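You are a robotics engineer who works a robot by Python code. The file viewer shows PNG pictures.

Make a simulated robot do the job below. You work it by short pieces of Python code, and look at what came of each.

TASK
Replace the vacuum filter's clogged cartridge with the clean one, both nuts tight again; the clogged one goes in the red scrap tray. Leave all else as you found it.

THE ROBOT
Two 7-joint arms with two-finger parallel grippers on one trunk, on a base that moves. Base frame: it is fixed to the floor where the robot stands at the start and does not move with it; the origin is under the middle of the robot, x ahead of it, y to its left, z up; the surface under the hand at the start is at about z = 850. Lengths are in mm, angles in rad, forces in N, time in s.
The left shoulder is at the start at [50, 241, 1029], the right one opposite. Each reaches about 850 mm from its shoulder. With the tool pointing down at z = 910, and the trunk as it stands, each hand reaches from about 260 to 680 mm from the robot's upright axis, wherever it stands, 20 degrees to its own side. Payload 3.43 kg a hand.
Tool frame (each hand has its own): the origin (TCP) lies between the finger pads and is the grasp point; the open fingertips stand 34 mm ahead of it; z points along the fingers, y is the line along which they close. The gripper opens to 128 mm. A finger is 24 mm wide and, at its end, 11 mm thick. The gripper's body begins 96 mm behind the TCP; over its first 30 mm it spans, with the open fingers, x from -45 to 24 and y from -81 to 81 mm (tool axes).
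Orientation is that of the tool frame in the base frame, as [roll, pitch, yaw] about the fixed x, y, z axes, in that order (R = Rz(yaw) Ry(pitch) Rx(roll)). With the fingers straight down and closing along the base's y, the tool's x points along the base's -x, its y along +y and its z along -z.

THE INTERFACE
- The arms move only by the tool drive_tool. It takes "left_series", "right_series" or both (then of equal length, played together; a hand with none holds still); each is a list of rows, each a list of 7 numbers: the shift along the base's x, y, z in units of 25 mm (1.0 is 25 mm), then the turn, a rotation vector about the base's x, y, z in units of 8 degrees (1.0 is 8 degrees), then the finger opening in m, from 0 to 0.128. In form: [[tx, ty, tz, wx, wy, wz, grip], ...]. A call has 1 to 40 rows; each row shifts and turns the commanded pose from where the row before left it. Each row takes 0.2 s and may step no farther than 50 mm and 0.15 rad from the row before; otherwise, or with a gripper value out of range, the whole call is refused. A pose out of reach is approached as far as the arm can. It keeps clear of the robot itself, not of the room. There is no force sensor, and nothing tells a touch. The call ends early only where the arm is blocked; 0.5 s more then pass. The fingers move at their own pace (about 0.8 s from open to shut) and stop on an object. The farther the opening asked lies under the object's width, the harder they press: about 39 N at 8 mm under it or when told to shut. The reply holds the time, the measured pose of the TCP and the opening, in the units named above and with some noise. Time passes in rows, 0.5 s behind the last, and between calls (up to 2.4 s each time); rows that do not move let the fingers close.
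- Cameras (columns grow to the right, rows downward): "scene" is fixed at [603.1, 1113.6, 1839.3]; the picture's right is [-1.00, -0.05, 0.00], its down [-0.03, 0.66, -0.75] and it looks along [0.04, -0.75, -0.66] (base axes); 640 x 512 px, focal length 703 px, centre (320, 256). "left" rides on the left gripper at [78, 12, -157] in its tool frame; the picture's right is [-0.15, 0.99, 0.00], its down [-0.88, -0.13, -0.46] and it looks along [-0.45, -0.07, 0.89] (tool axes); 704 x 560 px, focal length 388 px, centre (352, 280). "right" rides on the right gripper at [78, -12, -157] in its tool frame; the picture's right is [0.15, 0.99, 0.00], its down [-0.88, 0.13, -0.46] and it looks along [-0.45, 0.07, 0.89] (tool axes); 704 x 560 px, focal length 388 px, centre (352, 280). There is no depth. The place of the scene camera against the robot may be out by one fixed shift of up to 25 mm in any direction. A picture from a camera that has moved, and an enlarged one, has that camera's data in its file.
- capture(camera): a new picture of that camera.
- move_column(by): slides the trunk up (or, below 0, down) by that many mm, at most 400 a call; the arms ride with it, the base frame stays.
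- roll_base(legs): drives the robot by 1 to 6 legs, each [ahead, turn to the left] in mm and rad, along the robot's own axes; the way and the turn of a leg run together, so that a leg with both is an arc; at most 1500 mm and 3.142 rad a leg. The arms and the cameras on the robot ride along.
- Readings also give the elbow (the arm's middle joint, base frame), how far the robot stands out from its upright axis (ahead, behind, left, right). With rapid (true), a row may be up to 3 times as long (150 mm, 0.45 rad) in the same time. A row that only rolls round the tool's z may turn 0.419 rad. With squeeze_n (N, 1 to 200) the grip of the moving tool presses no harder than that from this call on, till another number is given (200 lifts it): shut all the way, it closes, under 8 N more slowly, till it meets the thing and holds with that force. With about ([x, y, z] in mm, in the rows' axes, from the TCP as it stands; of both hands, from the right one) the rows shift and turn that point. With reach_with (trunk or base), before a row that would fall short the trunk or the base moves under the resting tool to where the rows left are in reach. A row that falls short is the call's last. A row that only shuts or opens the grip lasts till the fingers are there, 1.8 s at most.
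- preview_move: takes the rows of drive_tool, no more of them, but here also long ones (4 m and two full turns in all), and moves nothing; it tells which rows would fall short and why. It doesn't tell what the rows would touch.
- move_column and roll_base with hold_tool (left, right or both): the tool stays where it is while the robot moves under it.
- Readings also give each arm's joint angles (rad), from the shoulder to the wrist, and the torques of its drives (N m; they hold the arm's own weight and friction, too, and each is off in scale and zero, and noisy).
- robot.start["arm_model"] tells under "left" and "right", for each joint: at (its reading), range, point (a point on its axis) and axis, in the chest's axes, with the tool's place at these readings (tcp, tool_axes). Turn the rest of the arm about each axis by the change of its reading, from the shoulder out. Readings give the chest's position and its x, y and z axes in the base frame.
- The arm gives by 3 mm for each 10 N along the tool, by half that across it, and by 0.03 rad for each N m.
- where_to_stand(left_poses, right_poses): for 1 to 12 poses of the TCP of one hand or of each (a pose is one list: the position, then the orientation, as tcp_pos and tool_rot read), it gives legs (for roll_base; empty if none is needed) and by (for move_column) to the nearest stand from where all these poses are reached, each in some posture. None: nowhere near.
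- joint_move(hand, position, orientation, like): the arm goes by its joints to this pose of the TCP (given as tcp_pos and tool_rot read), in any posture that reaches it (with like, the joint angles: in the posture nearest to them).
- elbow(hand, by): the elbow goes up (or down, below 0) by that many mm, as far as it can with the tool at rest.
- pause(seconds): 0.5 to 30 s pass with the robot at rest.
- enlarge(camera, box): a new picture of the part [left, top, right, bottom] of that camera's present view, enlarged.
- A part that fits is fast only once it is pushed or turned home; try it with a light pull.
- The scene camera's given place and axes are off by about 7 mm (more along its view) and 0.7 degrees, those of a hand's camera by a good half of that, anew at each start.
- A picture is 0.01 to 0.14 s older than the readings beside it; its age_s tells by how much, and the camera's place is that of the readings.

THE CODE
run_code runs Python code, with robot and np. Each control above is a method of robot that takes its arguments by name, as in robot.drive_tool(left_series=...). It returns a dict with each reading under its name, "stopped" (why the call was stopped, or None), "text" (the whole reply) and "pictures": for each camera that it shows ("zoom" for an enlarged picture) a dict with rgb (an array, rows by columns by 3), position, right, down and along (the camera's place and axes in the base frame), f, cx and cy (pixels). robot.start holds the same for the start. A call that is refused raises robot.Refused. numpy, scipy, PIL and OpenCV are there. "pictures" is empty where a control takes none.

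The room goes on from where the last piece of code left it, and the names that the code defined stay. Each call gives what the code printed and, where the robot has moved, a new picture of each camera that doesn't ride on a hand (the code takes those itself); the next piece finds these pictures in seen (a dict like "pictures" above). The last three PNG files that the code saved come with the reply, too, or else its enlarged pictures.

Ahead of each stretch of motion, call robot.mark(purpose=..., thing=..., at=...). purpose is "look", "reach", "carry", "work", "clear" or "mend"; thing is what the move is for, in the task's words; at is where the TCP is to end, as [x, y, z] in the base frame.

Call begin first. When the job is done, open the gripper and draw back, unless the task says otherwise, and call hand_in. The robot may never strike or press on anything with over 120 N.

Request:
begin()

```text
The code runs in /workdir/runs/start0.
clock: 0.0
left_tcp_pos: [395.9, 192.6, 1202.3]
left_tool_rot: [-3.141, 0.0, -3.141]
left_grip_width: 128.1
left_joint angles: [2.742, 0.377, -2.169, 1.122, -0.602, 2.011, -2.512]
left_joint torques: [8.87, -0.7, 2.69, -3.67, 0.04, -0.06, 0.09]
left_elbow: [176.2, 339.8, 1295.3]
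right_tcp_pos: [493.4, -119.5, 1137.6]
right_tool_rot: [-3.141, -0.002, 3.141]
right_grip_width: 127.9
right_joint angles: [2.321, 0.183, -1.792, 0.824, -0.96, 2.011, -2.445]
right_joint torques: [17.75, 1.82, 3.55, -4.05, 0.07, -0.04, -0.13]
right_elbow: [279.4, -278.3, 1236.9]
trunk travel left (down, up): [-200.0, 201.0]
robot x, y, heading: [1.2, 0.5, -0.001]
stands out: [542.0, 280.0, 415.0, 348.0]
chest position: [-0.5, -0.1, 1028.8]
chest axes: [[1.0, 0.0, 0.0], [0.0, 1.0, 0.0], [0.0, 0.0, 1.0]]
at 0 s; pictures: scene
```

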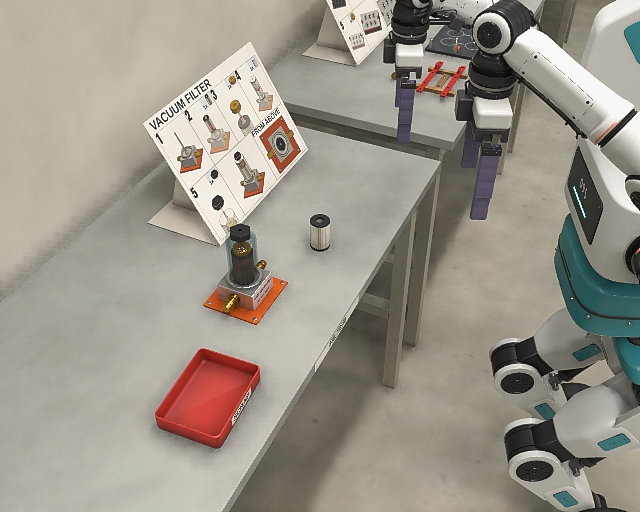

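```python
from PIL import Image
import json
def save(p,name):
    Image.fromarray(np.asarray(p['rgb']).astype(np.uint8)).save(name)
print(robot.start.keys())
print(robot.start['arm_model'])
r=robot.enlarge(camera='scene',box=[135,35,320,250]); save(r['pictures']['zoom'],'a.png')
print({k:v for k,v in r['pictures']['zoom'].items() if k!='rgb'}, r['pictures']['zoom']['rgb'].shape)
r=robot.enlarge(camera='scene',box=[195,200,345,330]); save(r['pictures']['zoom'],'b.png')
r=robot.capture(camera='left'); save(r['pictures']['left'],'c.png')
```

```text
dict_keys(['stopped', 'text', 'clock', 'left_tcp_pos', 'left_tool_rot', 'left_grip_width', 'left_joint angles', 'left_joint torques', 'left_elbow', 'right_tcp_pos', 'right_tool_rot', 'right_grip_width', 'right_joint angles', 'right_joint torques', 'right_elbow', 'trunk travel left (down, up)', 'robot x, y, heading', 'stands out', 'chest position', 'chest axes', 'pictures', 'arm_model'])
{'left': {'at': [2.74104, 0.37717, -2.1691, 1.12294, -0.60214, 2.00992, -2.5117], 'range': [[-1.15192, 2.96706], [-0.40143, 2.56563], [-2.56563, 2.56563], [0.03491, 2.51327], [-2.86234, 2.86234], [-2.00713, 2.00713], [-3.00197, 3.00197]], 'point': [[50.0, 176.7, 0.0], [50.0, 241.1, 0.0], [83.7, 275.4, 79.6], [175.1, 339.9, 266.6], [246.4, 302.1, 322.4], [395.6, 193.3, 409.1], [395.6, 193.3, 354.1]], 'axis': [[0.0, -1.0, 0.0], [-0.9208, 0.0, 0.3899], [-0.3625, -0.3682, -0.8561], [0.68, 0.5237, -0.5132], [-0.7314, 0.533, -0.4254], [0.5892, 0.808, -0.0006], [0.0002, 0.0006, 1.0]], 'slides': [False, False, False, False, False, False, False], 'tcp': [395.5, 193.2, 173.1], 'tool_axes': [[-1.0, 0.0001, 0.0002], [0.0001, 1.0, -0.0006], [-0.0002, -0.0006, -1.0]]}, 'right': {'at': [2.32146, 0.18378, -1.79315, 0.82449, -0.95923, 2.00992, -2.44486], 'range':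 [[-1.15192, 2.96706], [-0.40143, 2.56563], [-2.56563, 2.56563], [0.03491, 2.51327], [-2.86234, 2.86234], [-2.00713, 2.00713], [-3.00197, 3.00197]], 'point': [[50.0, -176.8, 0.0], [50.0, -241.2, 0.0], [116.9, -258.1, 62.4], [278.5, -278.6, 207.1], [351.9, -238.6, 258.4], [493.5, -120.3, 345.3], [493.5, -120.2, 290.3]], 'axis': [[0.0, -1.0, 0.0], [0.6821, 0.0, -0.7313], [0.719, -0.1827, 0.6706], [-0.6358, 0.2168, 0.7408], [0.6942, 0.5801, 0.4261], [-0.6413, 0.7673, 0.0002], [0.0007, 0.0008, -1.0]], 'slides': [False, False, False, False, False, False, False], 'tcp': [493.7, -120.1, 109.3], 'tool_axes': [[-1.0, 0.0006, -0.0007], [0.0006, 1.0, 0.0008], [0.0007, 0.0008, -1.0]]}}
{'position': array([ 603.1, 1113.6, 1839.3]), 'right': array([-0.9988, -0.0498,  0.    ]), 'down': array([-0.0329,  0.659 , -0.7514]), 'along': array([ 0.0374, -0.7504, -0.6599]), 'f': 1675.0, 'cx': 540.3, 'cy': 526.3, 'age_s': 0.044} (512, 640, 3)
at 0 s; pictures: a.png, b.png, c.png
```

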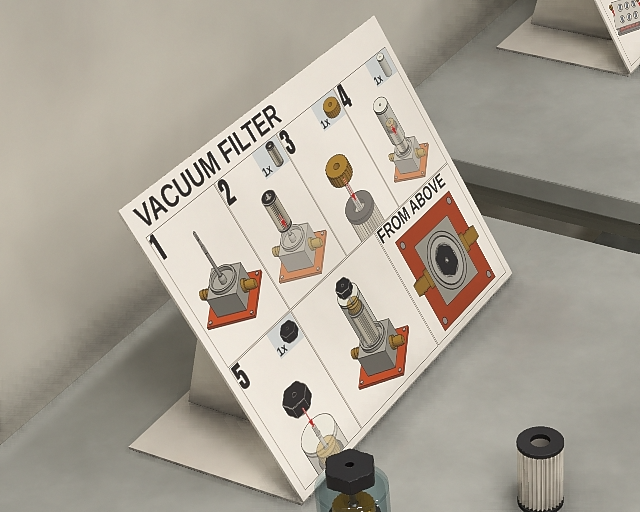

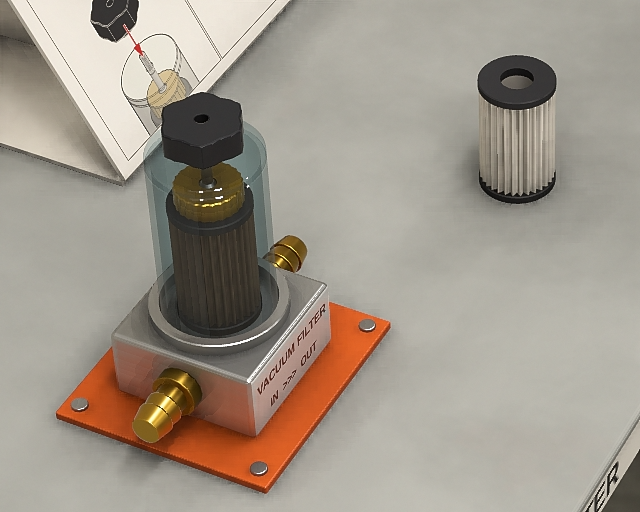

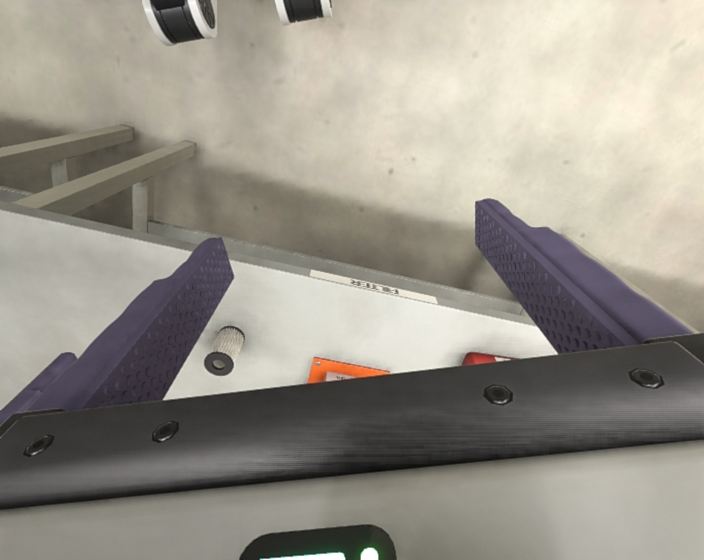

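```python
L0=r['pictures']['left']
print({k:v for k,v in L0.items() if k!='rgb'})
r=robot.enlarge(camera='scene',box=[140,75,245,185]); save(r['pictures']['zoom'],'a.png')
r=robot.enlarge(camera='scene',box=[215,55,315,165]); save(r['pictures']['zoom'],'b.png')
r=robot.capture(camera='right'); R0=r['pictures']['right']; save(R0,'c.png')
print({k:v for k,v in R0.items() if k!='rgb'})
```

```text
{'position': array([ 317.5,  204.5, 1358.2]), 'right': array([1.461e-01, 9.893e-01, 9.000e-04]), 'down': array([ 0.8799, -0.1304,  0.4569]), 'along': array([ 0.4521, -0.0659, -0.8895]), 'f': 387.6, 'cx': 352.0, 'cy': 280.0, 'age_s': 0.025}
{'position': array([ 417.8, -129.2, 1294.7]), 'right': array([-1.471e-01,  9.891e-01,  8.000e-04]), 'down': array([0.8803, 0.1305, 0.4561]), 'along': array([ 0.4511,  0.0678, -0.8899]), 'f': 387.6, 'cx': 352.0, 'cy': 280.0, 'age_s': 0.032}
at 0 s; pictures: a.png, b.png, c.png
```

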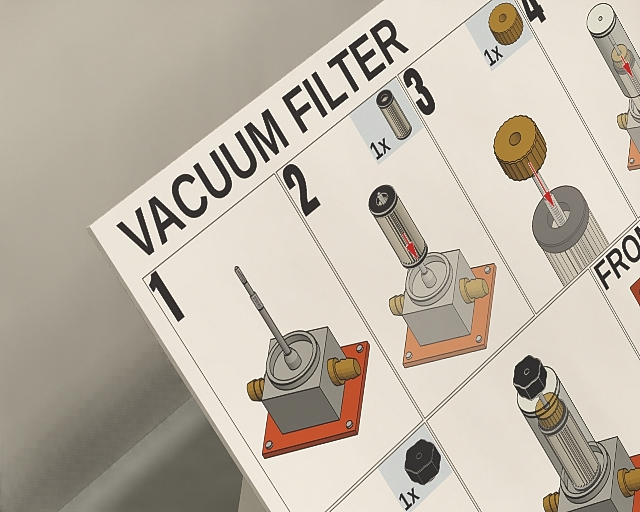

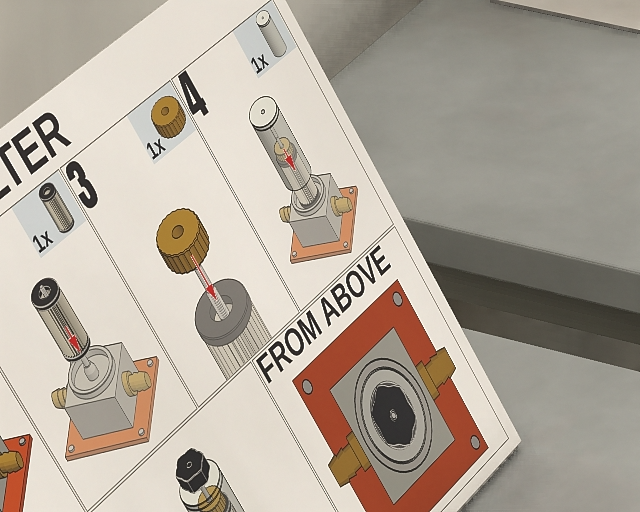

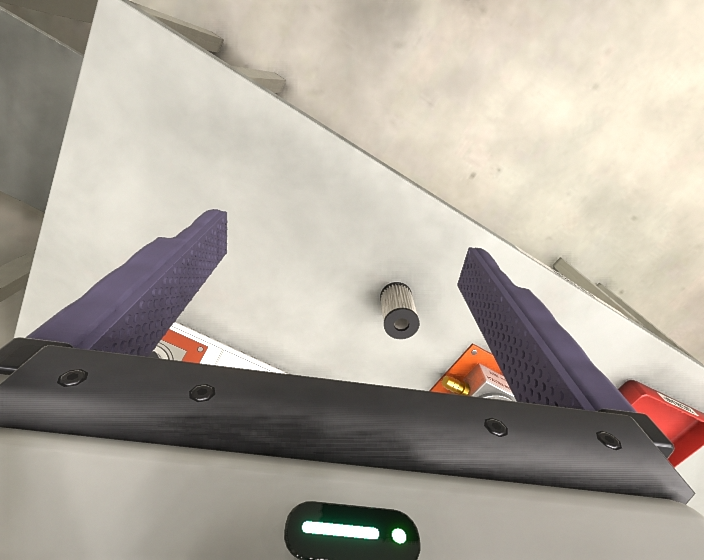

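```python
def ray(p,u,v):
    d=np.array(p['along'])+np.array(p['right'])*(u-p['cx'])/p['f']+np.array(p['down'])*(v-p['cy'])/p['f']
    return np.array(p['position'],float),d/np.linalg.norm(d)
def onz(p,u,v,z):
    o,d=ray(p,u,v); return o+d*(z-o[2])/d[2]
def proj(p,X):
    w=np.array(X,float)-np.array(p['position']); z=w@np.array(p['along'])
    return np.array([p['cx']+p['f']*(w@np.array(p['right']))/z,p['cy']+p['f']*(w@np.array(p['down']))/z])
def tri(*rs):
    A=np.zeros((3,3));b=np.zeros(3)
    for o,d in rs:
        M=np.eye(3)-np.outer(d,d);A+=M;b+=M@o
    X=np.linalg.solve(A,b)
    return X,[np.linalg.norm(np.cross(X-o,d)) for o,d in rs]
S0=robot.start['pictures']['scene']
ZS=robot.enlarge(camera='scene',box=[195,210,300,330])['pictures']['zoom']; save(ZS,'a.png')
ZL=robot.enlarge(camera='left',box=[190,310,390,410])['pictures']['zoom']; save(ZL,'b.png')
ZR=robot.enlarge(camera='right',box=[365,270,525,410])['pictures']['zoom']; save(ZR,'c.png')
print(tri(ray(S0,320,219.5),ray(L0,219,364),ray(R0,401.5,324)))
```

```text
(array([654.76361286, -38.55102179, 920.93113628]), [np.float64(7.855442558267443), np.float64(7.675737140028302), np.float64(2.4620759045463942)])
at 0 s; pictures: a.png, b.png, c.png
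```

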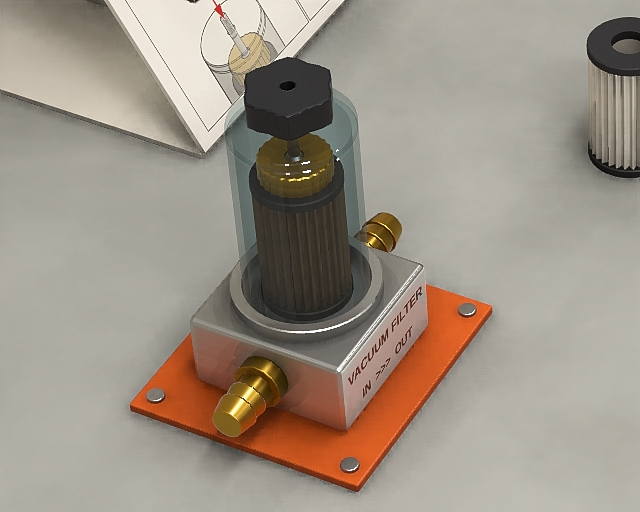

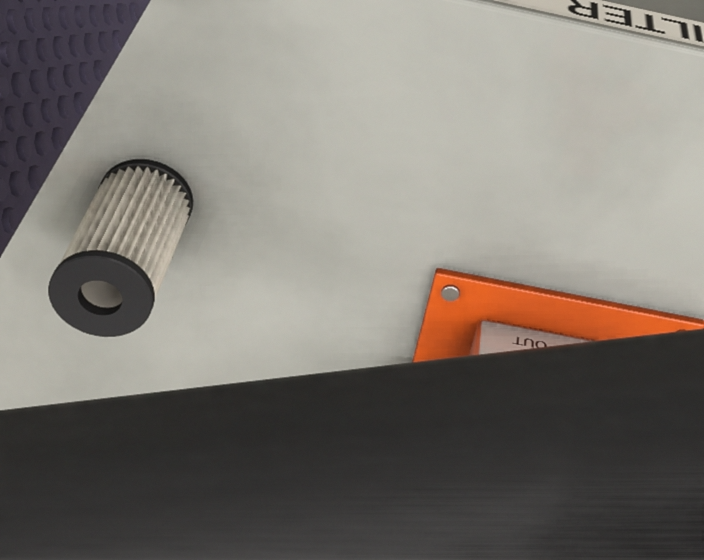

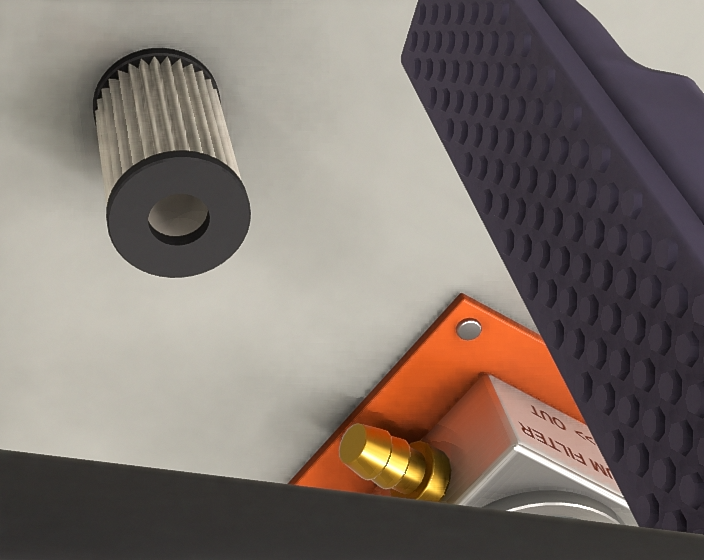

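```python
ZS2=robot.enlarge(camera='scene',box=[195,200,345,330])['pictures']['zoom']
print('cart top',tri(ray(ZL,101,297),ray(ZR,179,218)), tri(ray(ZS2,517,79),ray(ZL,101,297),ray(ZR,179,218)))
print('bolt',tri(ray(ZL,450,293),ray(ZR,469,329)), tri(ray(ZS,467,310),ray(ZL,450,293),ray(ZR,469,329)))
print('corner',tri(ray(ZL,438,270),ray(ZR,462,294)))
for n,uv in dict(b1=(467,310),b2=(350,465),b3=(155,396)).items():
    print(n,onz(ZS,*uv,856))
c=(onz(ZS,467,310,856)+onz(ZS,155,396,856))/2
print(c)
for z in range(850,1040,10): print(z,proj(ZS,[c[0],c[1],z]).round(1))
print('cart',onz(ZS2,517,79,920))
for uv in [(201,349),(261,367),(219,437),(155,411)]: print(onz(S0,*uv,880))
for uv in [(440,166),(221,511),(270,122),(219,246),(310,151),(147,223)]: print(onz(S0,*uv,850))
```

```text
cart top (array([651.06964081, -36.66584298, 921.32275961]), [np.float64(3.830362321250204), np.float64(3.8303623212503397)]) (array([655.19256059, -38.29273743, 920.98215644]), [np.float64(6.8047953461195005), np.float64(6.888095964928805), np.float64(2.6247668845142345)])
bolt (array([722.44770901,  89.28631791, 856.21101464]), [np.float64(4.3793071444703005), np.float64(4.379307144470268)]) (array([726.01900423,  88.03742553, 856.72340436]), [np.float64(6.811706729198669), np.float64(7.487797339431083), np.float64(2.508021035529106)])
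corner (array([712.02247443,  85.14557424, 851.07915325]), [np.float64(4.142359659711015), np.float64(4.142359659711046)])
b1 [731.90415366  81.20364937 856.        ]
b2 [775.38761851 184.95318792 856.        ]
b3 [870.52315494 145.8481271  856.        ]
[801.2136543  113.52588824 856.        ]
850 [314.3 361.8]
860 [312.8 346.5]
870 [311.3 331.1]
880 [309.8 315.5]
890 [308.3 299.8]
900 [306.8 283.9]
910 [305.2 267.9]
920 [303.6 251.7]
930 [302.1 235.4]
940 [300.5 218.9]
950 [298.8 202.2]
960 [297.2 185.4]
970 [295.6 168.4]
980 [293.9 151.3]
990 [292.2 133.9]
1000 [290.5 116.4]
1010 [288.8  98.7]
1020 [287.1  80.9]
1030 [285.3  62.8]
cart [660.85585612 -46.21212417 920.        ]
[858.35702658 286.20966733 880.        ]
[746.02725598 322.19250409 880.        ]
[796.87107792 468.62501244 880.        ]
[910.41410859 423.88192713 880.        ]
[ 377.1030792 -366.098567   850.       ]
[779.3008538 578.269789  850.       ]
[ 822.62077988 -556.56400367  850.        ]
[879.3463186  -33.26519564 850.        ]
[ 705.16779367 -418.14476374  850.        ]
[1053.83608855 -104.42938259  850.        ]
at 0 s; pictures: 011_zoom.png
```

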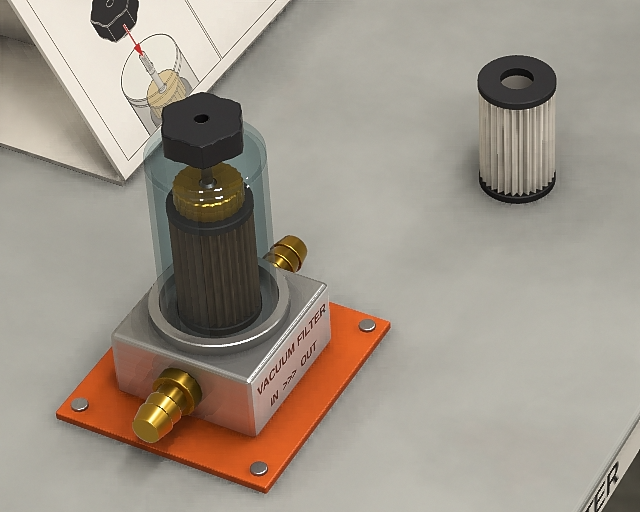

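```python
from scipy.spatial.transform import Rotation as Rot
from scipy.optimize import least_squares
AM=robot.start['arm_model']
def fk(q,hand='left',full=False):
    m=AM[hand]; R=np.eye(3); t=np.zeros(3); pts=[]
    for i in range(7):
        a=np.array(m['axis'][i]);a/=np.linalg.norm(a); p=np.array(m['point'][i])
        pts.append(R@p+t)
        Ri=Rot.from_rotvec(a*(q[i]-m['at'][i])).as_matrix()
        t=R@(p-Ri@p)+t; R=R@Ri
    P=R@np.array(m['tcp'])+t; T=R@np.array(m['tool_axes']).T
    return (P,T,pts) if full else (P,T)
poses=[[792,121,1036,np.pi,0,np.pi],[792,121,1140,np.pi,0,np.pi],[651,-37,920,np.pi,0,np.pi],[815,385,930,np.pi,0,np.pi],[680,170,890,np.pi,0,np.pi]]
print(robot.where_to_stand(left_poses=poses)['text'])
Z=robot.enlarge(camera='scene',box=[222,218,262,258])['pictures']['zoom']; save(Z,'a.png'); ZN0=Z
Z=robot.enlarge(camera='scene',box=[440,250,640,512])['pictures']['zoom']; save(Z,'b.png')
# card top
n=np.array([0.92,-0.392,0]); e=np.array([0.392,0.92,0])
for uv,v in [((143,123),314),((252,42),-108)]:
    o,d=ray(S0,*uv); t=(v-o@e)/(d@e); X=o+t*d; print(X, X@n)
```

```text
legs: [[300.0, 0.0]]
by: 200.0
[1015.13544311  -91.23162358 1115.92596773] 969.6874041017852
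[ 845.2258597  -477.53101848 1113.9372027 ] 964.7999501738502
at 0 s; pictures: scene, a.png, b.png
```

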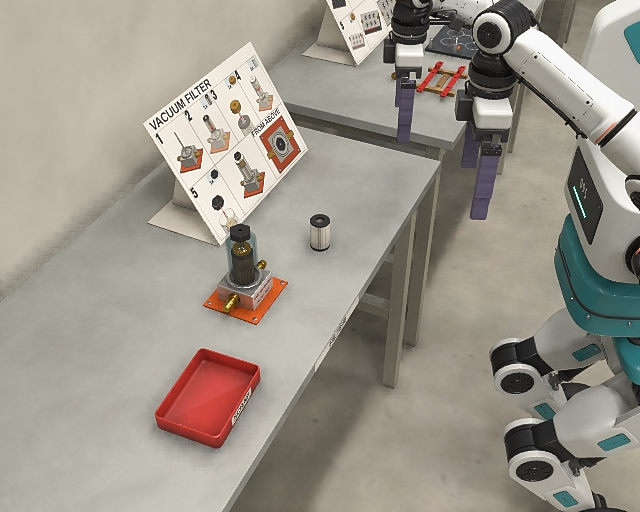

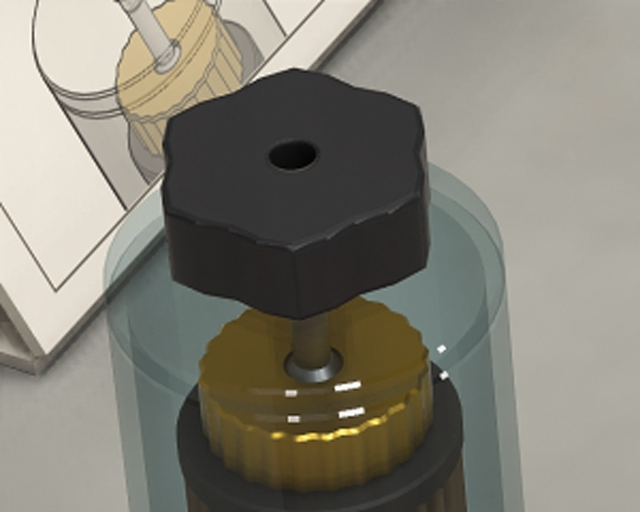

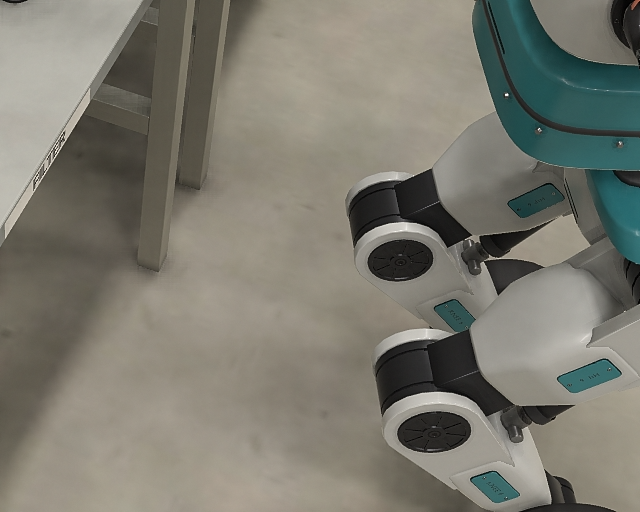

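```python
LOG=[]
def st(r,hand='left'):
    global cur
    cur=r
    print('stopped',r['stopped'],'t',r['clock'],'pos',r[hand+'_tcp_pos'],'rot',r[hand+'_tool_rot'],'grip',r[hand+'_grip_width'])
    print('  q',r[hand+'_joint angles'],'tau',r[hand+'_joint torques'],'elbow',r[hand+'_elbow'])
    LOG.append({k:v for k,v in r.items() if k!='pictures'})
robot.mark(purpose='reach',thing='black nut of the vacuum filter',at=[690,113,1202])
r=robot.move_column(by=180,hold_tool='left'); st(r)
r=robot.roll_base(legs=[[270,-0.15]]); st(r); print(r['text'])
r=robot.capture(camera='left'); L1=r['pictures']['left']; save(L1,'a.png'); print(r.keys())
r=robot.capture(camera='right'); R1=r['pictures']['right']; save(R1,'b.png')
```

```text
stopped None t 3.2 pos [394.7, 193.1, 1201.4] rot [-3.141, -0.001, -3.141] grip 128.1
  q [2.676, 0.599, -2.274, 1.77, -0.733, 1.517, -2.323] tau [9.53, -1.47, 4.29, -4.26, 0.12, 0.03, 0.04] elbow [180.1, 402.7, 1439.3]
stopped None t 5.4 pos [677.6, 114.3, 1201.5] rot [3.141, -0.001, 2.995] grip 128.1
  q [2.676, 0.599, -2.274, 1.768, -0.731, 1.518, -2.325] tau [8.99, -1.48, 4.09, -4.09, 0.07, -0.02, 0.09] elbow [498.0, 354.4, 1440.0]
clock: 5.4
left_tcp_pos: [677.6, 114.3, 1201.5]
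left_tool_rot: [3.141, -0.001, 2.995]
left_grip_width: 128.1
left_joint angles: [2.676, 0.599, -2.274, 1.768, -0.731, 1.518, -2.325]
left_joint torques: [8.99, -1.48, 4.09, -4.09, 0.07, -0.02, 0.09]
left_elbow: [498.0, 354.4, 1440.0]
right_tcp_pos: [729.0, -211.2, 1318.7]
right_tool_rot: [-3.141, -0.001, 2.996]
right_grip_width: 127.9
right_joint angles: [2.32, 0.18, -1.787, 0.817, -0.963, 2.016, -2.447]
right_joint torques: [17.39, 2.1, 3.61, -4.32, 0.09, 0.02, -0.18]
right_elbow: [492.7, -330.3, 1416.3]
trunk travel left (down, up): [-379.0, 22.0]
robot x, y, heading: [254.0, -18.8, -0.144]
stands out: [542.0, 280.0, 476.0, 347.0]
chest position: [258.2, -19.3, 1207.8]
chest axes: [[0.9892, -0.1467, -0.0003], [0.1467, 0.9892, 0.0001], [0.0003, -0.0001, 1.0]]
dict_keys(['stopped', 'text', 'taken', 'pictures'])
at 5 s; pictures: scene, a.png, b.png
```

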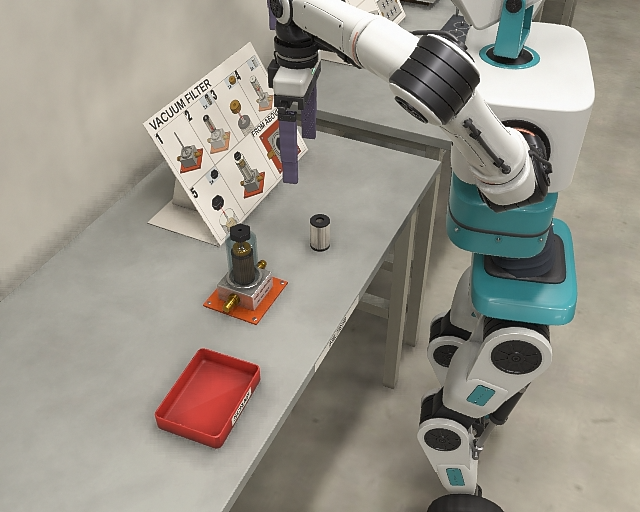

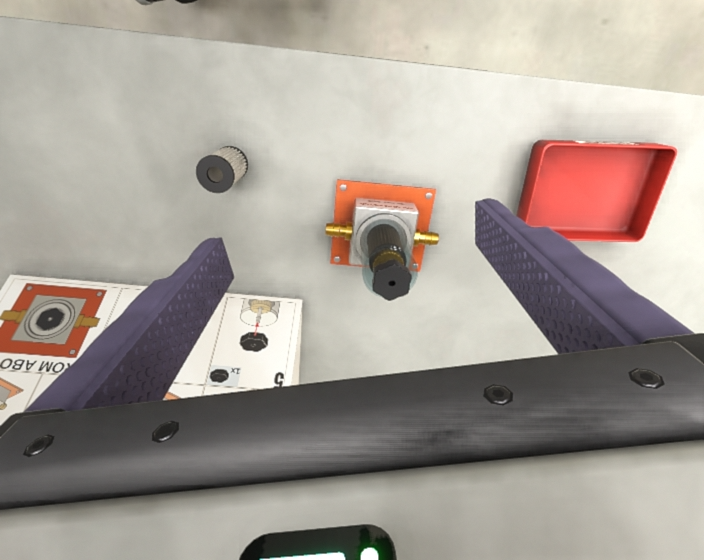

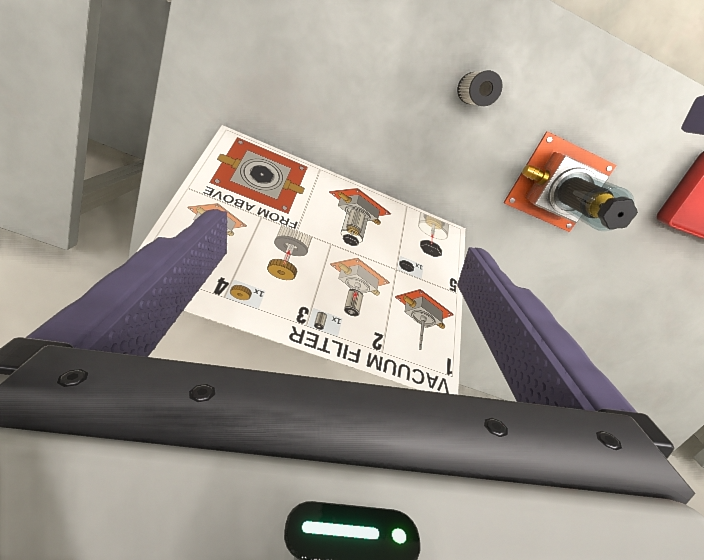

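```python
def zoom(cam,box,name=None):
    p=robot.enlarge(camera=cam,box=[int(round(b)) for b in box])['pictures']['zoom']
    if name: save(p,name)
    return p
ZL1=zoom('left',[310,172,460,307],'a.png')
ZR1=zoom('right',[498,124,648,244],'b.png')
ZR1c=zoom('right',[320,190,470,350],'c.png')
for p in (L1,ZL1,ZR1): print({k:v for k,v in p.items() if k!='rgb'})
```

```text
{'position': array([ 603. ,  137.2, 1358.7]), 'right': array([ 2.885e-01,  9.574e-01, -2.000e-04]), 'down': array([ 0.852 , -0.2566,  0.4565]), 'along': array([ 0.4369, -0.1319, -0.8898]), 'f': 387.6, 'cx': 352.0, 'cy': 280.0, 'age_s': 0.046}
{'position': array([ 603. ,  137.2, 1358.7]), 'right': array([ 2.885e-01,  9.574e-01, -2.000e-04]), 'down': array([ 0.852 , -0.2566,  0.4565]), 'along': array([ 0.4369, -0.1319, -0.8898]), 'f': 1607.7, 'cx': 215.1, 'cy': 448.0, 'age_s': 0.046}
{'position': array([ 651. , -210. , 1474.2]), 'right': array([3.0e-04, 1.0e+00, 1.5e-03]), 'down': array([ 0.8895, -0.0009,  0.4569]), 'along': array([ 0.4569,  0.0012, -0.8895]), 'f': 1808.6, 'cx': -679.3, 'cy': 728.0, 'age_s': 0.02}
at 5 s; pictures: a.png, b.png, c.png
```

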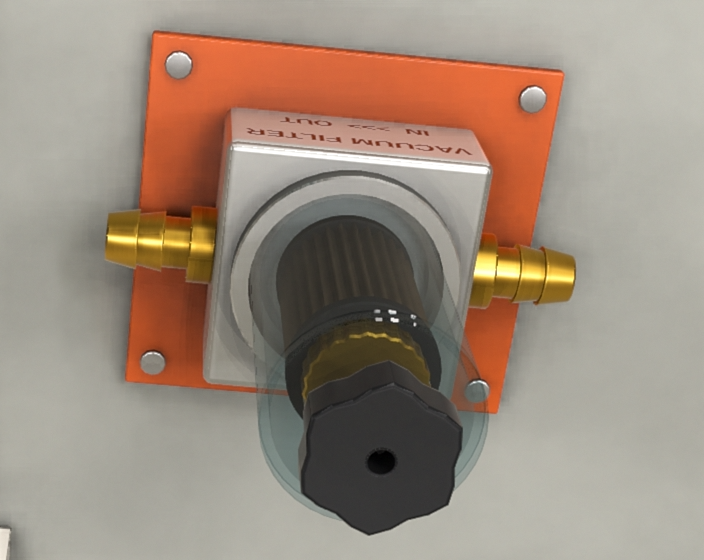

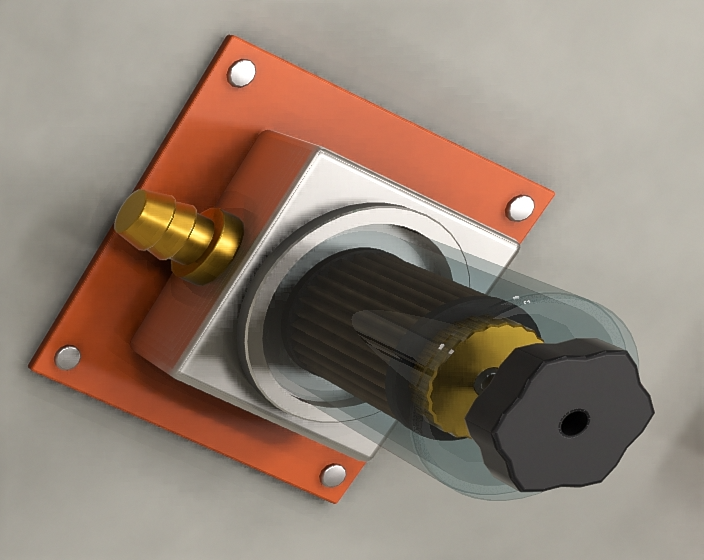

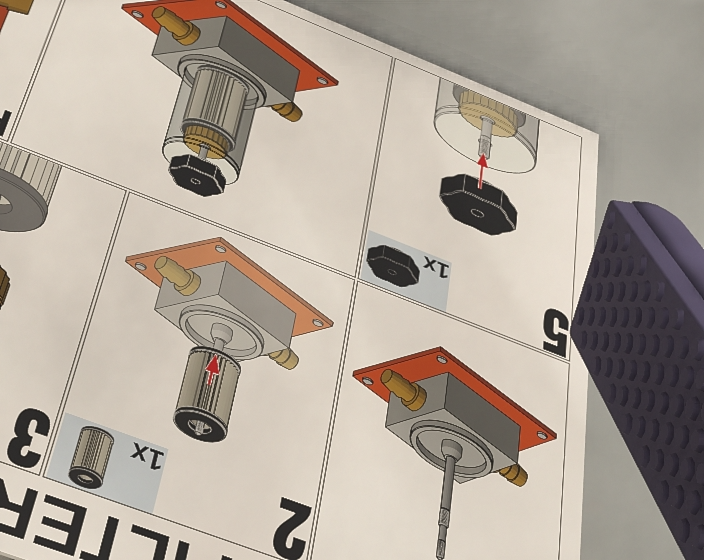

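```python
def camR(p):
    M=np.array([p['right'],p['down'],p['along']],float).T
    U,_,Vt=np.linalg.svd(M); return U@Vt
CAL={'left':np.zeros(6),'right':np.zeros(6),'scene':np.zeros(6)}
def cpose(p,cam,cal=None):
    c=(cal or CAL)[cam]; R=camR(p)
    return np.array(p['position'],float)+R@c[:3], R@Rot.from_rotvec(c[3:]).as_matrix()
def cproj(p,cam,X,cal=None):
    o,R=cpose(p,cam,cal); w=(np.array(X,float)-o)@R
    return np.stack([p['cx']+p['f']*w[...,0]/w[...,2],p['cy']+p['f']*w[...,1]/w[...,2]],-1)
def cray(p,cam,u,v):
    o,R=cpose(p,cam); d=R@np.array([(u-p['cx'])/p['f'],(v-p['cy'])/p['f'],1]); return o,d/np.linalg.norm(d)
def conz(p,cam,u,v,z):
    o,d=cray(p,cam,u,v); return o+d*(z-o[2])/d[2]
ZL1c=zoom('left',[180,130,280,210],'a.png')
ZR1c=zoom('right',[430,50,530,130],'b.png')
ZL1f=zoom('left',[170,215,280,305],'c.png')
```

```text
at 5 s; pictures: a.png, b.png, c.png
```

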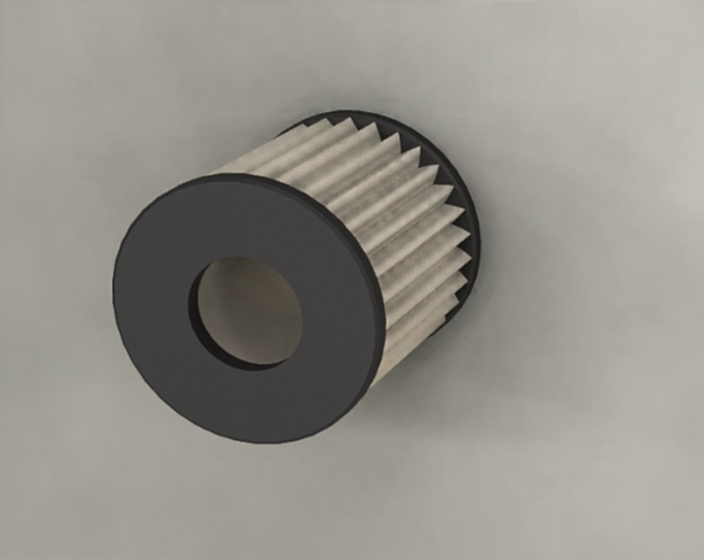

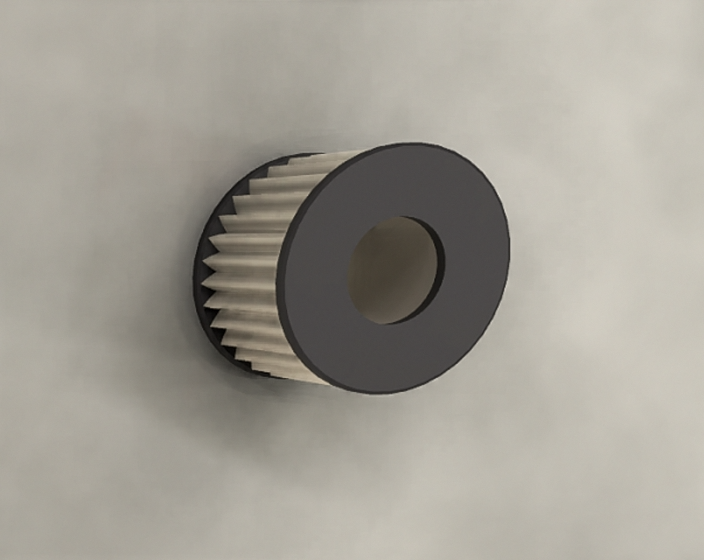

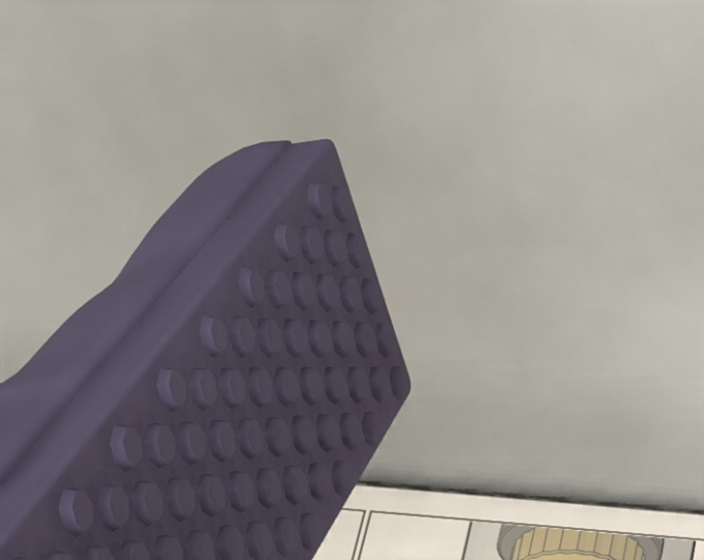

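```python
ZL1g=zoom('left',[440,180,550,270],'c.png')
OBS=[]
def ob(p,cam,**k):
    for n,uv in k.items(): OBS.append((p,cam,n,np.array(uv,float)))
ob(ZL1,'left',B1=(178,64),B2=(533,99),B4=(152,362),N=(381,461))
ob(ZR1,'right',B1=(241,72),B2=(520,207),B3=(333,475),B4=(67,357),N=(573,422))
ob(ZS,'scene',B1=(467,310),B2=(350,465),B3=(155,396))
ob(ZN0,'scene',N=(293,154))
ob(ZL,'left',B1=(450,293),C=(101,297))
ob(ZR,'right',B1=(469,329),C=(179,218))
ob(ZS2,'scene',C=(517,79))
ob(ZL1c,'left',C=(246,313)); ob(ZR1c,'right',C=(397,270))
PT=dict(B1=[722,89,856],B2=[766,193,856],B3=[861,154,856],B4=[818,50,856],N=[792,121,1017],C=[651,-37,920])
def bundle(verbose=True,extra=None):
    names=sorted(set(o[2] for o in OBS))
    pics=[]
    for o in OBS:
        if o[1]!='scene':
            key=tuple(np.round(o[0]['position'],1))
            if key not in pics: pics.append(key)
    def unpack(x):
        cal={'left':x[0:6],'right':x[6:12],'scene':x[12:18]}
        P={n:x[18+3*i:21+3*i] for i,n in enumerate(names)}
        k=18+3*len(names); D={key:x[k+6*i:k+6*i+6] for i,key in enumerate(pics)}
        return cal,P,D
    def res(x,show=False):
        cal,P,D=unpack(x); out=[]
        for p,cam,n,uv in OBS:
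            c=dict(cal)
            if cam!='scene': c[cam]=cal[cam]+D[tuple(np.round(p['position'],1))]
            f0=703 if cam=='scene' else 388
            e=(cproj(p,cam,P[n],c)-uv)/(p['f']/f0)
            if show: print(cam,n,e.round(2))
            out+=list(e/0.25)
        for cam,(s,a) in dict(left=(3,.006),right=(3,.006),scene=(15,.012)).items():
            out+=list(cal[cam][:3]/s)+list(cal[cam][3:]/a)
        for d in D.values(): out+=list(d[:3]/0.3)+list(d[3:]/0.0008)
        out+=[(P['B1'][2]-P[b][2])/0.2 for b in ('B2','B3','B4')]
        if extra: out+=extra(cal,P)
        return np.array(out)
    x0=np.concatenate([CAL['left'],CAL['right'],CAL['scene']]+[np.array(PT[n],float) for n in names]+[np.zeros(6*len(pics))])
    s=least_squares(res,x0,x_scale='jac'); cal,P,D=unpack(s.x)
    cov=np.linalg.inv(s.jac.T@s.jac); sd=np.sqrt(np.diag(cov))
    CAL.update(cal); PT.update(P)
    if verbose: res(s.x,True)
    print('cost',s.cost)
    for c in cal: print(c,cal[c][:3].round(2),np.degrees(cal[c][3:]).round(2))
    for i,n in enumerate(names): print(n,P[n].round(2),sd[18+3*i:21+3*i].round(2))
    return D
bundle()
print('centre of bolts',np.mean([PT[b] for b in ('B1','B2','B3','B4')],0))
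for uv in [(393,382),(460,420),(450,497),(369,534),(302,492),(312,416)]:
    d=conz(ZL1,'left',*uv,PT['N'][2])-PT['N']; print(np.degrees(np.arctan2(d[1],d[0])).round(1),np.hypot(*d[:2]).round(1))
```

```text
left B1 [0.03 0.11]
left B2 [ 0.01 -0.03]
left B4 [-0.06 -0.06]
left N [-0.11  0.02]
right B1 [0.04 0.01]
right B2 [-0.06  0.01]
right B3 [ 0.  -0.1]
right B4 [0.04 0.09]
right N [0.08 0.09]
scene B1 [ 0.09 -0.18]
scene B2 [-0.    0.06]
scene B3 [-0.11 -0.03]
scene N [0.06 0.13]
left B1 [ 0.07 -0.06]
left C [-0.03  0.1 ]
right B1 [-0.02 -0.06]
right C [-0.01  0.03]
scene C [-0.03  0.01]
left C [ 0.09 -0.06]
right C [-0.09 -0.09]
cost 6.0535927070531494
left [0.4  1.43 3.28] [-0.27  0.33  0.14]
right [-0.25 -0.78 -3.7 ] [ 0.39  0.18 -0.08]
scene [ 7.67 17.52  5.89] [ 0.34 -0.01 -0.11]
B1 [722.91  92.57 855.25] [2.74 2.75 2.58]
B2 [765.79 196.64 855.29] [2.89 2.96 2.58]
B3 [860.2  157.68 855.25] [3.   3.   2.59]
B4 [817.47  53.58 855.25] [2.81 2.78 2.58]
C [653.11 -34.19 918.21] [2.48 2.45 2.45]
N [ 791.96  124.64 1013.03] [2.61 2.63 2.38]
centre of bolts [791.59521506 125.11757684 855.26144684]
157.8 21.1
103.9 21.5
43.4 20.2
-21.8 20.6
-82.2 20.6
-142.5 20.8
at 5 s; pictures: c.png
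```

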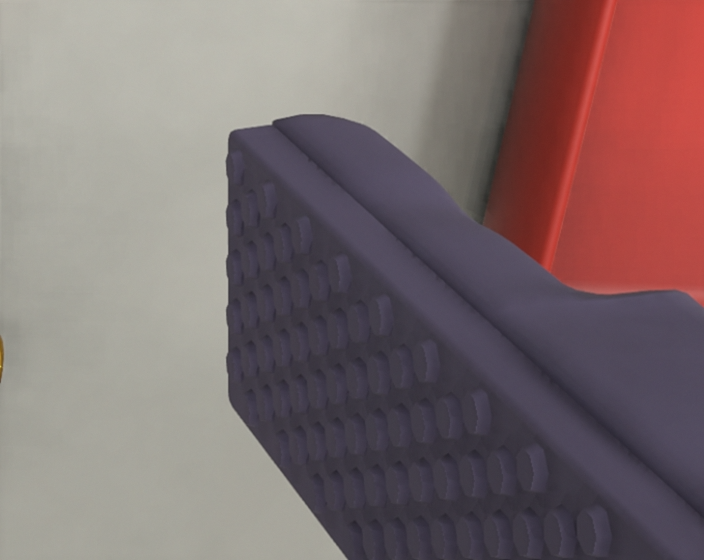

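```python
def TR(r,hand='left'):
    return np.array(r[hand+'_tcp_pos'],float),Rot.from_euler('xyz',r[hand+'_tool_rot']).as_matrix()
for p,r in ((L0,robot.start),(L1,cur)):
    t,R=TR(r); print((R.T@(p['position']-t)).round(2)); print((R.T@camR(p)).T.round(4))
print({k:v for k,v in robot.start['pictures'].items() if k!='scene'}.keys())
print(robot.capture(camera='left')['text'])
for i in range(4):
    p=robot.capture(camera='left')['pictures']['left']; print(p['position'],p['right'],p['along'])
```

```text
[  78.39   11.85 -155.91]
[[-0.1467  0.9892 -0.0015]
 [-0.8798 -0.1312 -0.4568]
 [-0.4521 -0.0657  0.8896]]
[  77.3    11.85 -157.12]
[[-1.456e-01  9.893e-01  7.000e-04]
 [-8.798e-01 -1.291e-01 -4.574e-01]
 [-4.524e-01 -6.720e-02  8.893e-01]]
dict_keys(['right', 'left'])
taken
[ 603.   137.2 1358.7] [ 2.885e-01  9.574e-01 -2.000e-04] [ 0.4369 -0.1319 -0.8898]
[ 603.   137.2 1358.7] [ 2.885e-01  9.574e-01 -2.000e-04] [ 0.4369 -0.1319 -0.8898]
[ 603.   137.2 1358.7] [ 2.885e-01  9.574e-01 -2.000e-04] [ 0.4369 -0.1319 -0.8898]
[ 603.   137.2 1358.7] [ 2.885e-01  9.574e-01 -2.000e-04] [ 0.4369 -0.1319 -0.8898]
at 5 s; pictures: none, as the robot has not moved
```

```python
MS=[]
def addmount(p,r):
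    t,R=TR(r); MS.append((R.T@(np.array(p['position'])-t),R.T@camR(p)))
    global Mt,MR
    Mt=np.mean([m[0] for m in MS],0); MR=Rot.from_matrix([m[1] for m in MS]).mean().as_matrix()
addmount(L0,robot.start); addmount(L1,cur)
def toolpose(p):
    R=camR(p)@MR.T; return np.array(p['position'])-R@Mt,R
FO=[(ZL1f,(331,137),(1,-1)),(ZL1f,(412,388),(-1,-1)),(ZL1g,(229,130),(1,1)),(ZL1g,(228,401),(-1,1))]
for p,uv,s in FO:
    t,R=toolpose(p); o,d=cray(p,'left',*uv); o=R.T@(o-t); d=R.T@d
    print((o+d*(34-o[2])/d[2]).round(2))
```

```text
[ 12.82 -64.1   34.  ]
[-10.84 -64.1   34.  ]
[12.68 65.71 34.  ]
[-10.8   65.62  34.  ]
at 5 s; pictures: none, as the robot has not moved
```

```python
def extra(cal,P):
    Q=[]
    for p,uv,s in FO:
        R=MR@Rot.from_rotvec(cal['left'][3:]).as_matrix(); o=Mt+MR@cal['left'][:3]
        d=R@np.array([(uv[0]-p['cx'])/p['f'],(uv[1]-p['cy'])/p['f'],1]); Q.append(o+d*(34-o[2])/d[2])
    Q=np.array(Q)
    return [Q[:,0].mean()/0.4,Q[:,1].mean()/0.3,((Q[2:,1].mean()-Q[:2,1].mean())/2-64.5)/0.6]
bundle(False,extra)
def Rdown(yaw): return Rot.from_euler('xyz',[np.pi,0,yaw]).as_matrix()
def yawof(R): return np.arctan2(R[1,0],R[0,0])
def look(name=None):
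    p=robot.capture(camera='left')['pictures']['left']
    if name: save(p,name)
    return p
CMD={}
CMD['p'],CMD['R']=toolpose(L1); CMD['g']=128.
CMD['yaw']=yawof(CMD['R'])
def plan(wps,speed=30.,wmax=0.145,ease=True):
    """wps: list of (pos,yaw,grip); corner-rounded path; returns rows and end state"""
    P=[CMD['p']]+[np.array(w[0],float) for w in wps]; Y=[CMD['yaw']]+[w[1] for w in wps]; G=[CMD['g']]+[w[2] for w in wps]
    sp=speed if hasattr(speed,'__len__') else [speed]*len(wps)
    T=[0]
    for i in range(1,len(P)):
        T.append(T[-1]+max(np.linalg.norm(P[i]-P[i-1])/sp[i-1],abs(Y[i]-Y[i-1])/wmax,0.3))
    n=int(np.ceil(T[-1]))+(1 if ease and T[-1]>2 else 0)
    w=np.ones(n)
    if ease and n>3: w[0]=w[-1]=0.5
    s=np.cumsum(w)/w.sum()*T[-1]
    rows=[];p0=CMD['p'];R0=CMD['R']
    tilt=Rot.from_matrix(CMD['R']@Rdown(CMD['yaw']).T).as_rotvec()
    for t in s:
        p=np.array([np.interp(t,T,[q[k] for q in P]) for k in range(3)]); y=np.interp(t,T,Y); g=np.interp(t,T,G)
        R=Rot.from_rotvec(tilt*(1-t/T[-1])).as_matrix()@Rdown(y)
        rv=Rot.from_matrix(R@R0.T).as_rotvec()
        rows.append(list((p-p0)/25)+list(rv/np.radians(8))+[float(np.clip(g/1000,0,0.128))]); p0,R0=p,R
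    return rows,dict(p=p0,R=R0,yaw=Y[-1],g=G[-1])
def go(wps,speed=30.,wmax=0.14,ease=True,**k):
    rows,end=plan(wps,speed,wmax,ease)
    r=robot.drive_tool(left_series=rows,**k); CMD.update(end); st(r)
    return r
def shot(name=None):
    p=look(name); addmount(p,cur); t,R=toolpose(p)
    print('  tool',t.round(2),'err',(t-CMD['p']).round(2),'rot err',Rot.from_matrix(R@CMD['R'].T).as_rotvec().round(4))
    return p
AX=PT['N'][:2].copy()
rows,_=plan([([*AX,1036],2.784,70),([*AX,1036],2.784+5.236,70)],wmax=0.4)
print(robot.preview_move(left_series=rows)['text'])
robot.mark(purpose='reach',thing='black nut',at=[*AX,1034])
r=go([([AX[0]-15,AX[1],1130],2.82,90),([*AX,1085],2.784,75)])
L2=shot('a.png')
```

```text
cost 6.311515171247589
left [-0.17  2.27  4.33] [-0.28  0.31  0.17]
right [-0.81 -0.45 -3.17] [ 0.37  0.13 -0.06]
scene [ 6.91 16.88  6.92] [ 0.33 -0.02 -0.07]
B1 [723.88  91.58 854.92] [1.33 1.15 1.89]
B2 [766.81 195.57 854.95] [1.41 1.31 1.9 ]
B3 [861.2  156.57 854.92] [1.55 1.38 1.9 ]
B4 [818.39  52.53 854.92] [1.44 1.23 1.9 ]
C [653.99 -35.06 917.89] [1.16 0.99 1.73]
N [ 792.85  123.6  1012.75] [1.2  0.88 1.68]
every row is in reach
stopped None t 7.3 pos [792.6, 124.5, 1084.1] rot [3.139, -0.006, 2.785] grip 74.6
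  q [2.168, 0.609, -2.119, 1.503, -1.075, 1.452, -2.623] tau [13.67, -0.59, 5.26, -2.33, -0.02, -0.15, 0.16] elbow [589.5, 340.4, 1347.3]
  tool [ 792.61  124.33 1084.25] err [-0.24  0.73 -0.75] rot err [0.0045 0.0054 0.0012]
at 7 s; pictures: scene, a.png
```

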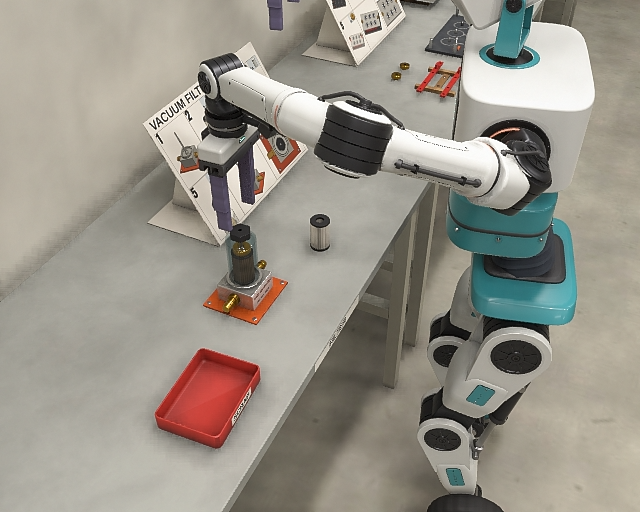

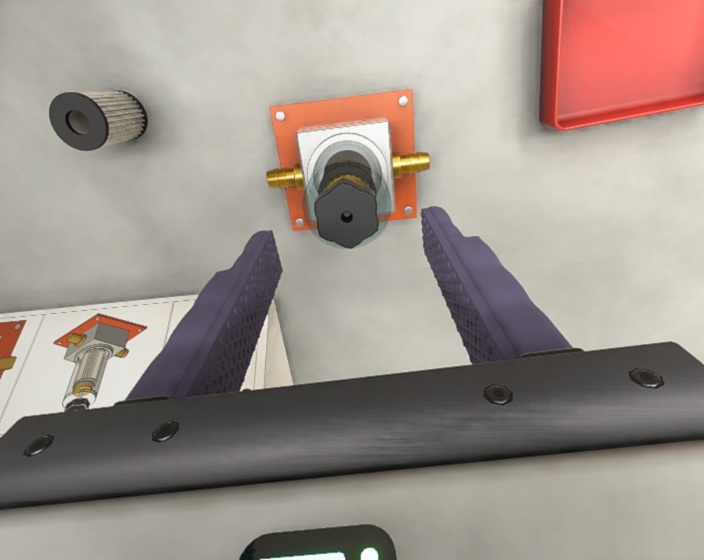

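```python
ZL2=zoom('left',[245,85,455,255],'a.png')
ZL2c=zoom('left',[45,80,155,165],'b.png')
ZR2=zoom('right',[568,170,648,240],'c.png')
print(ZR2['position'],ZR2['along'])
for n in ('B1','B2','B3','B4','N'): print(n,cproj(ZL2,'left',PT[n]).round(1))
print(cproj(ZL2c,'left',PT['C']), cproj(ZR2,'right',PT['N']))
```

```text
[ 650.9 -210.  1474.5] [ 0.457   0.0012 -0.8894]
B1 [125.5 108.1]
B2 [530.6  58.4]
B3 [547.1 418.1]
B4 [188.6 458. ]
N [346.7 442.9]
[222.29316545 292.55865938] [451.23383528 355.56575744]
at 7 s; pictures: a.png, b.png, c.png
```

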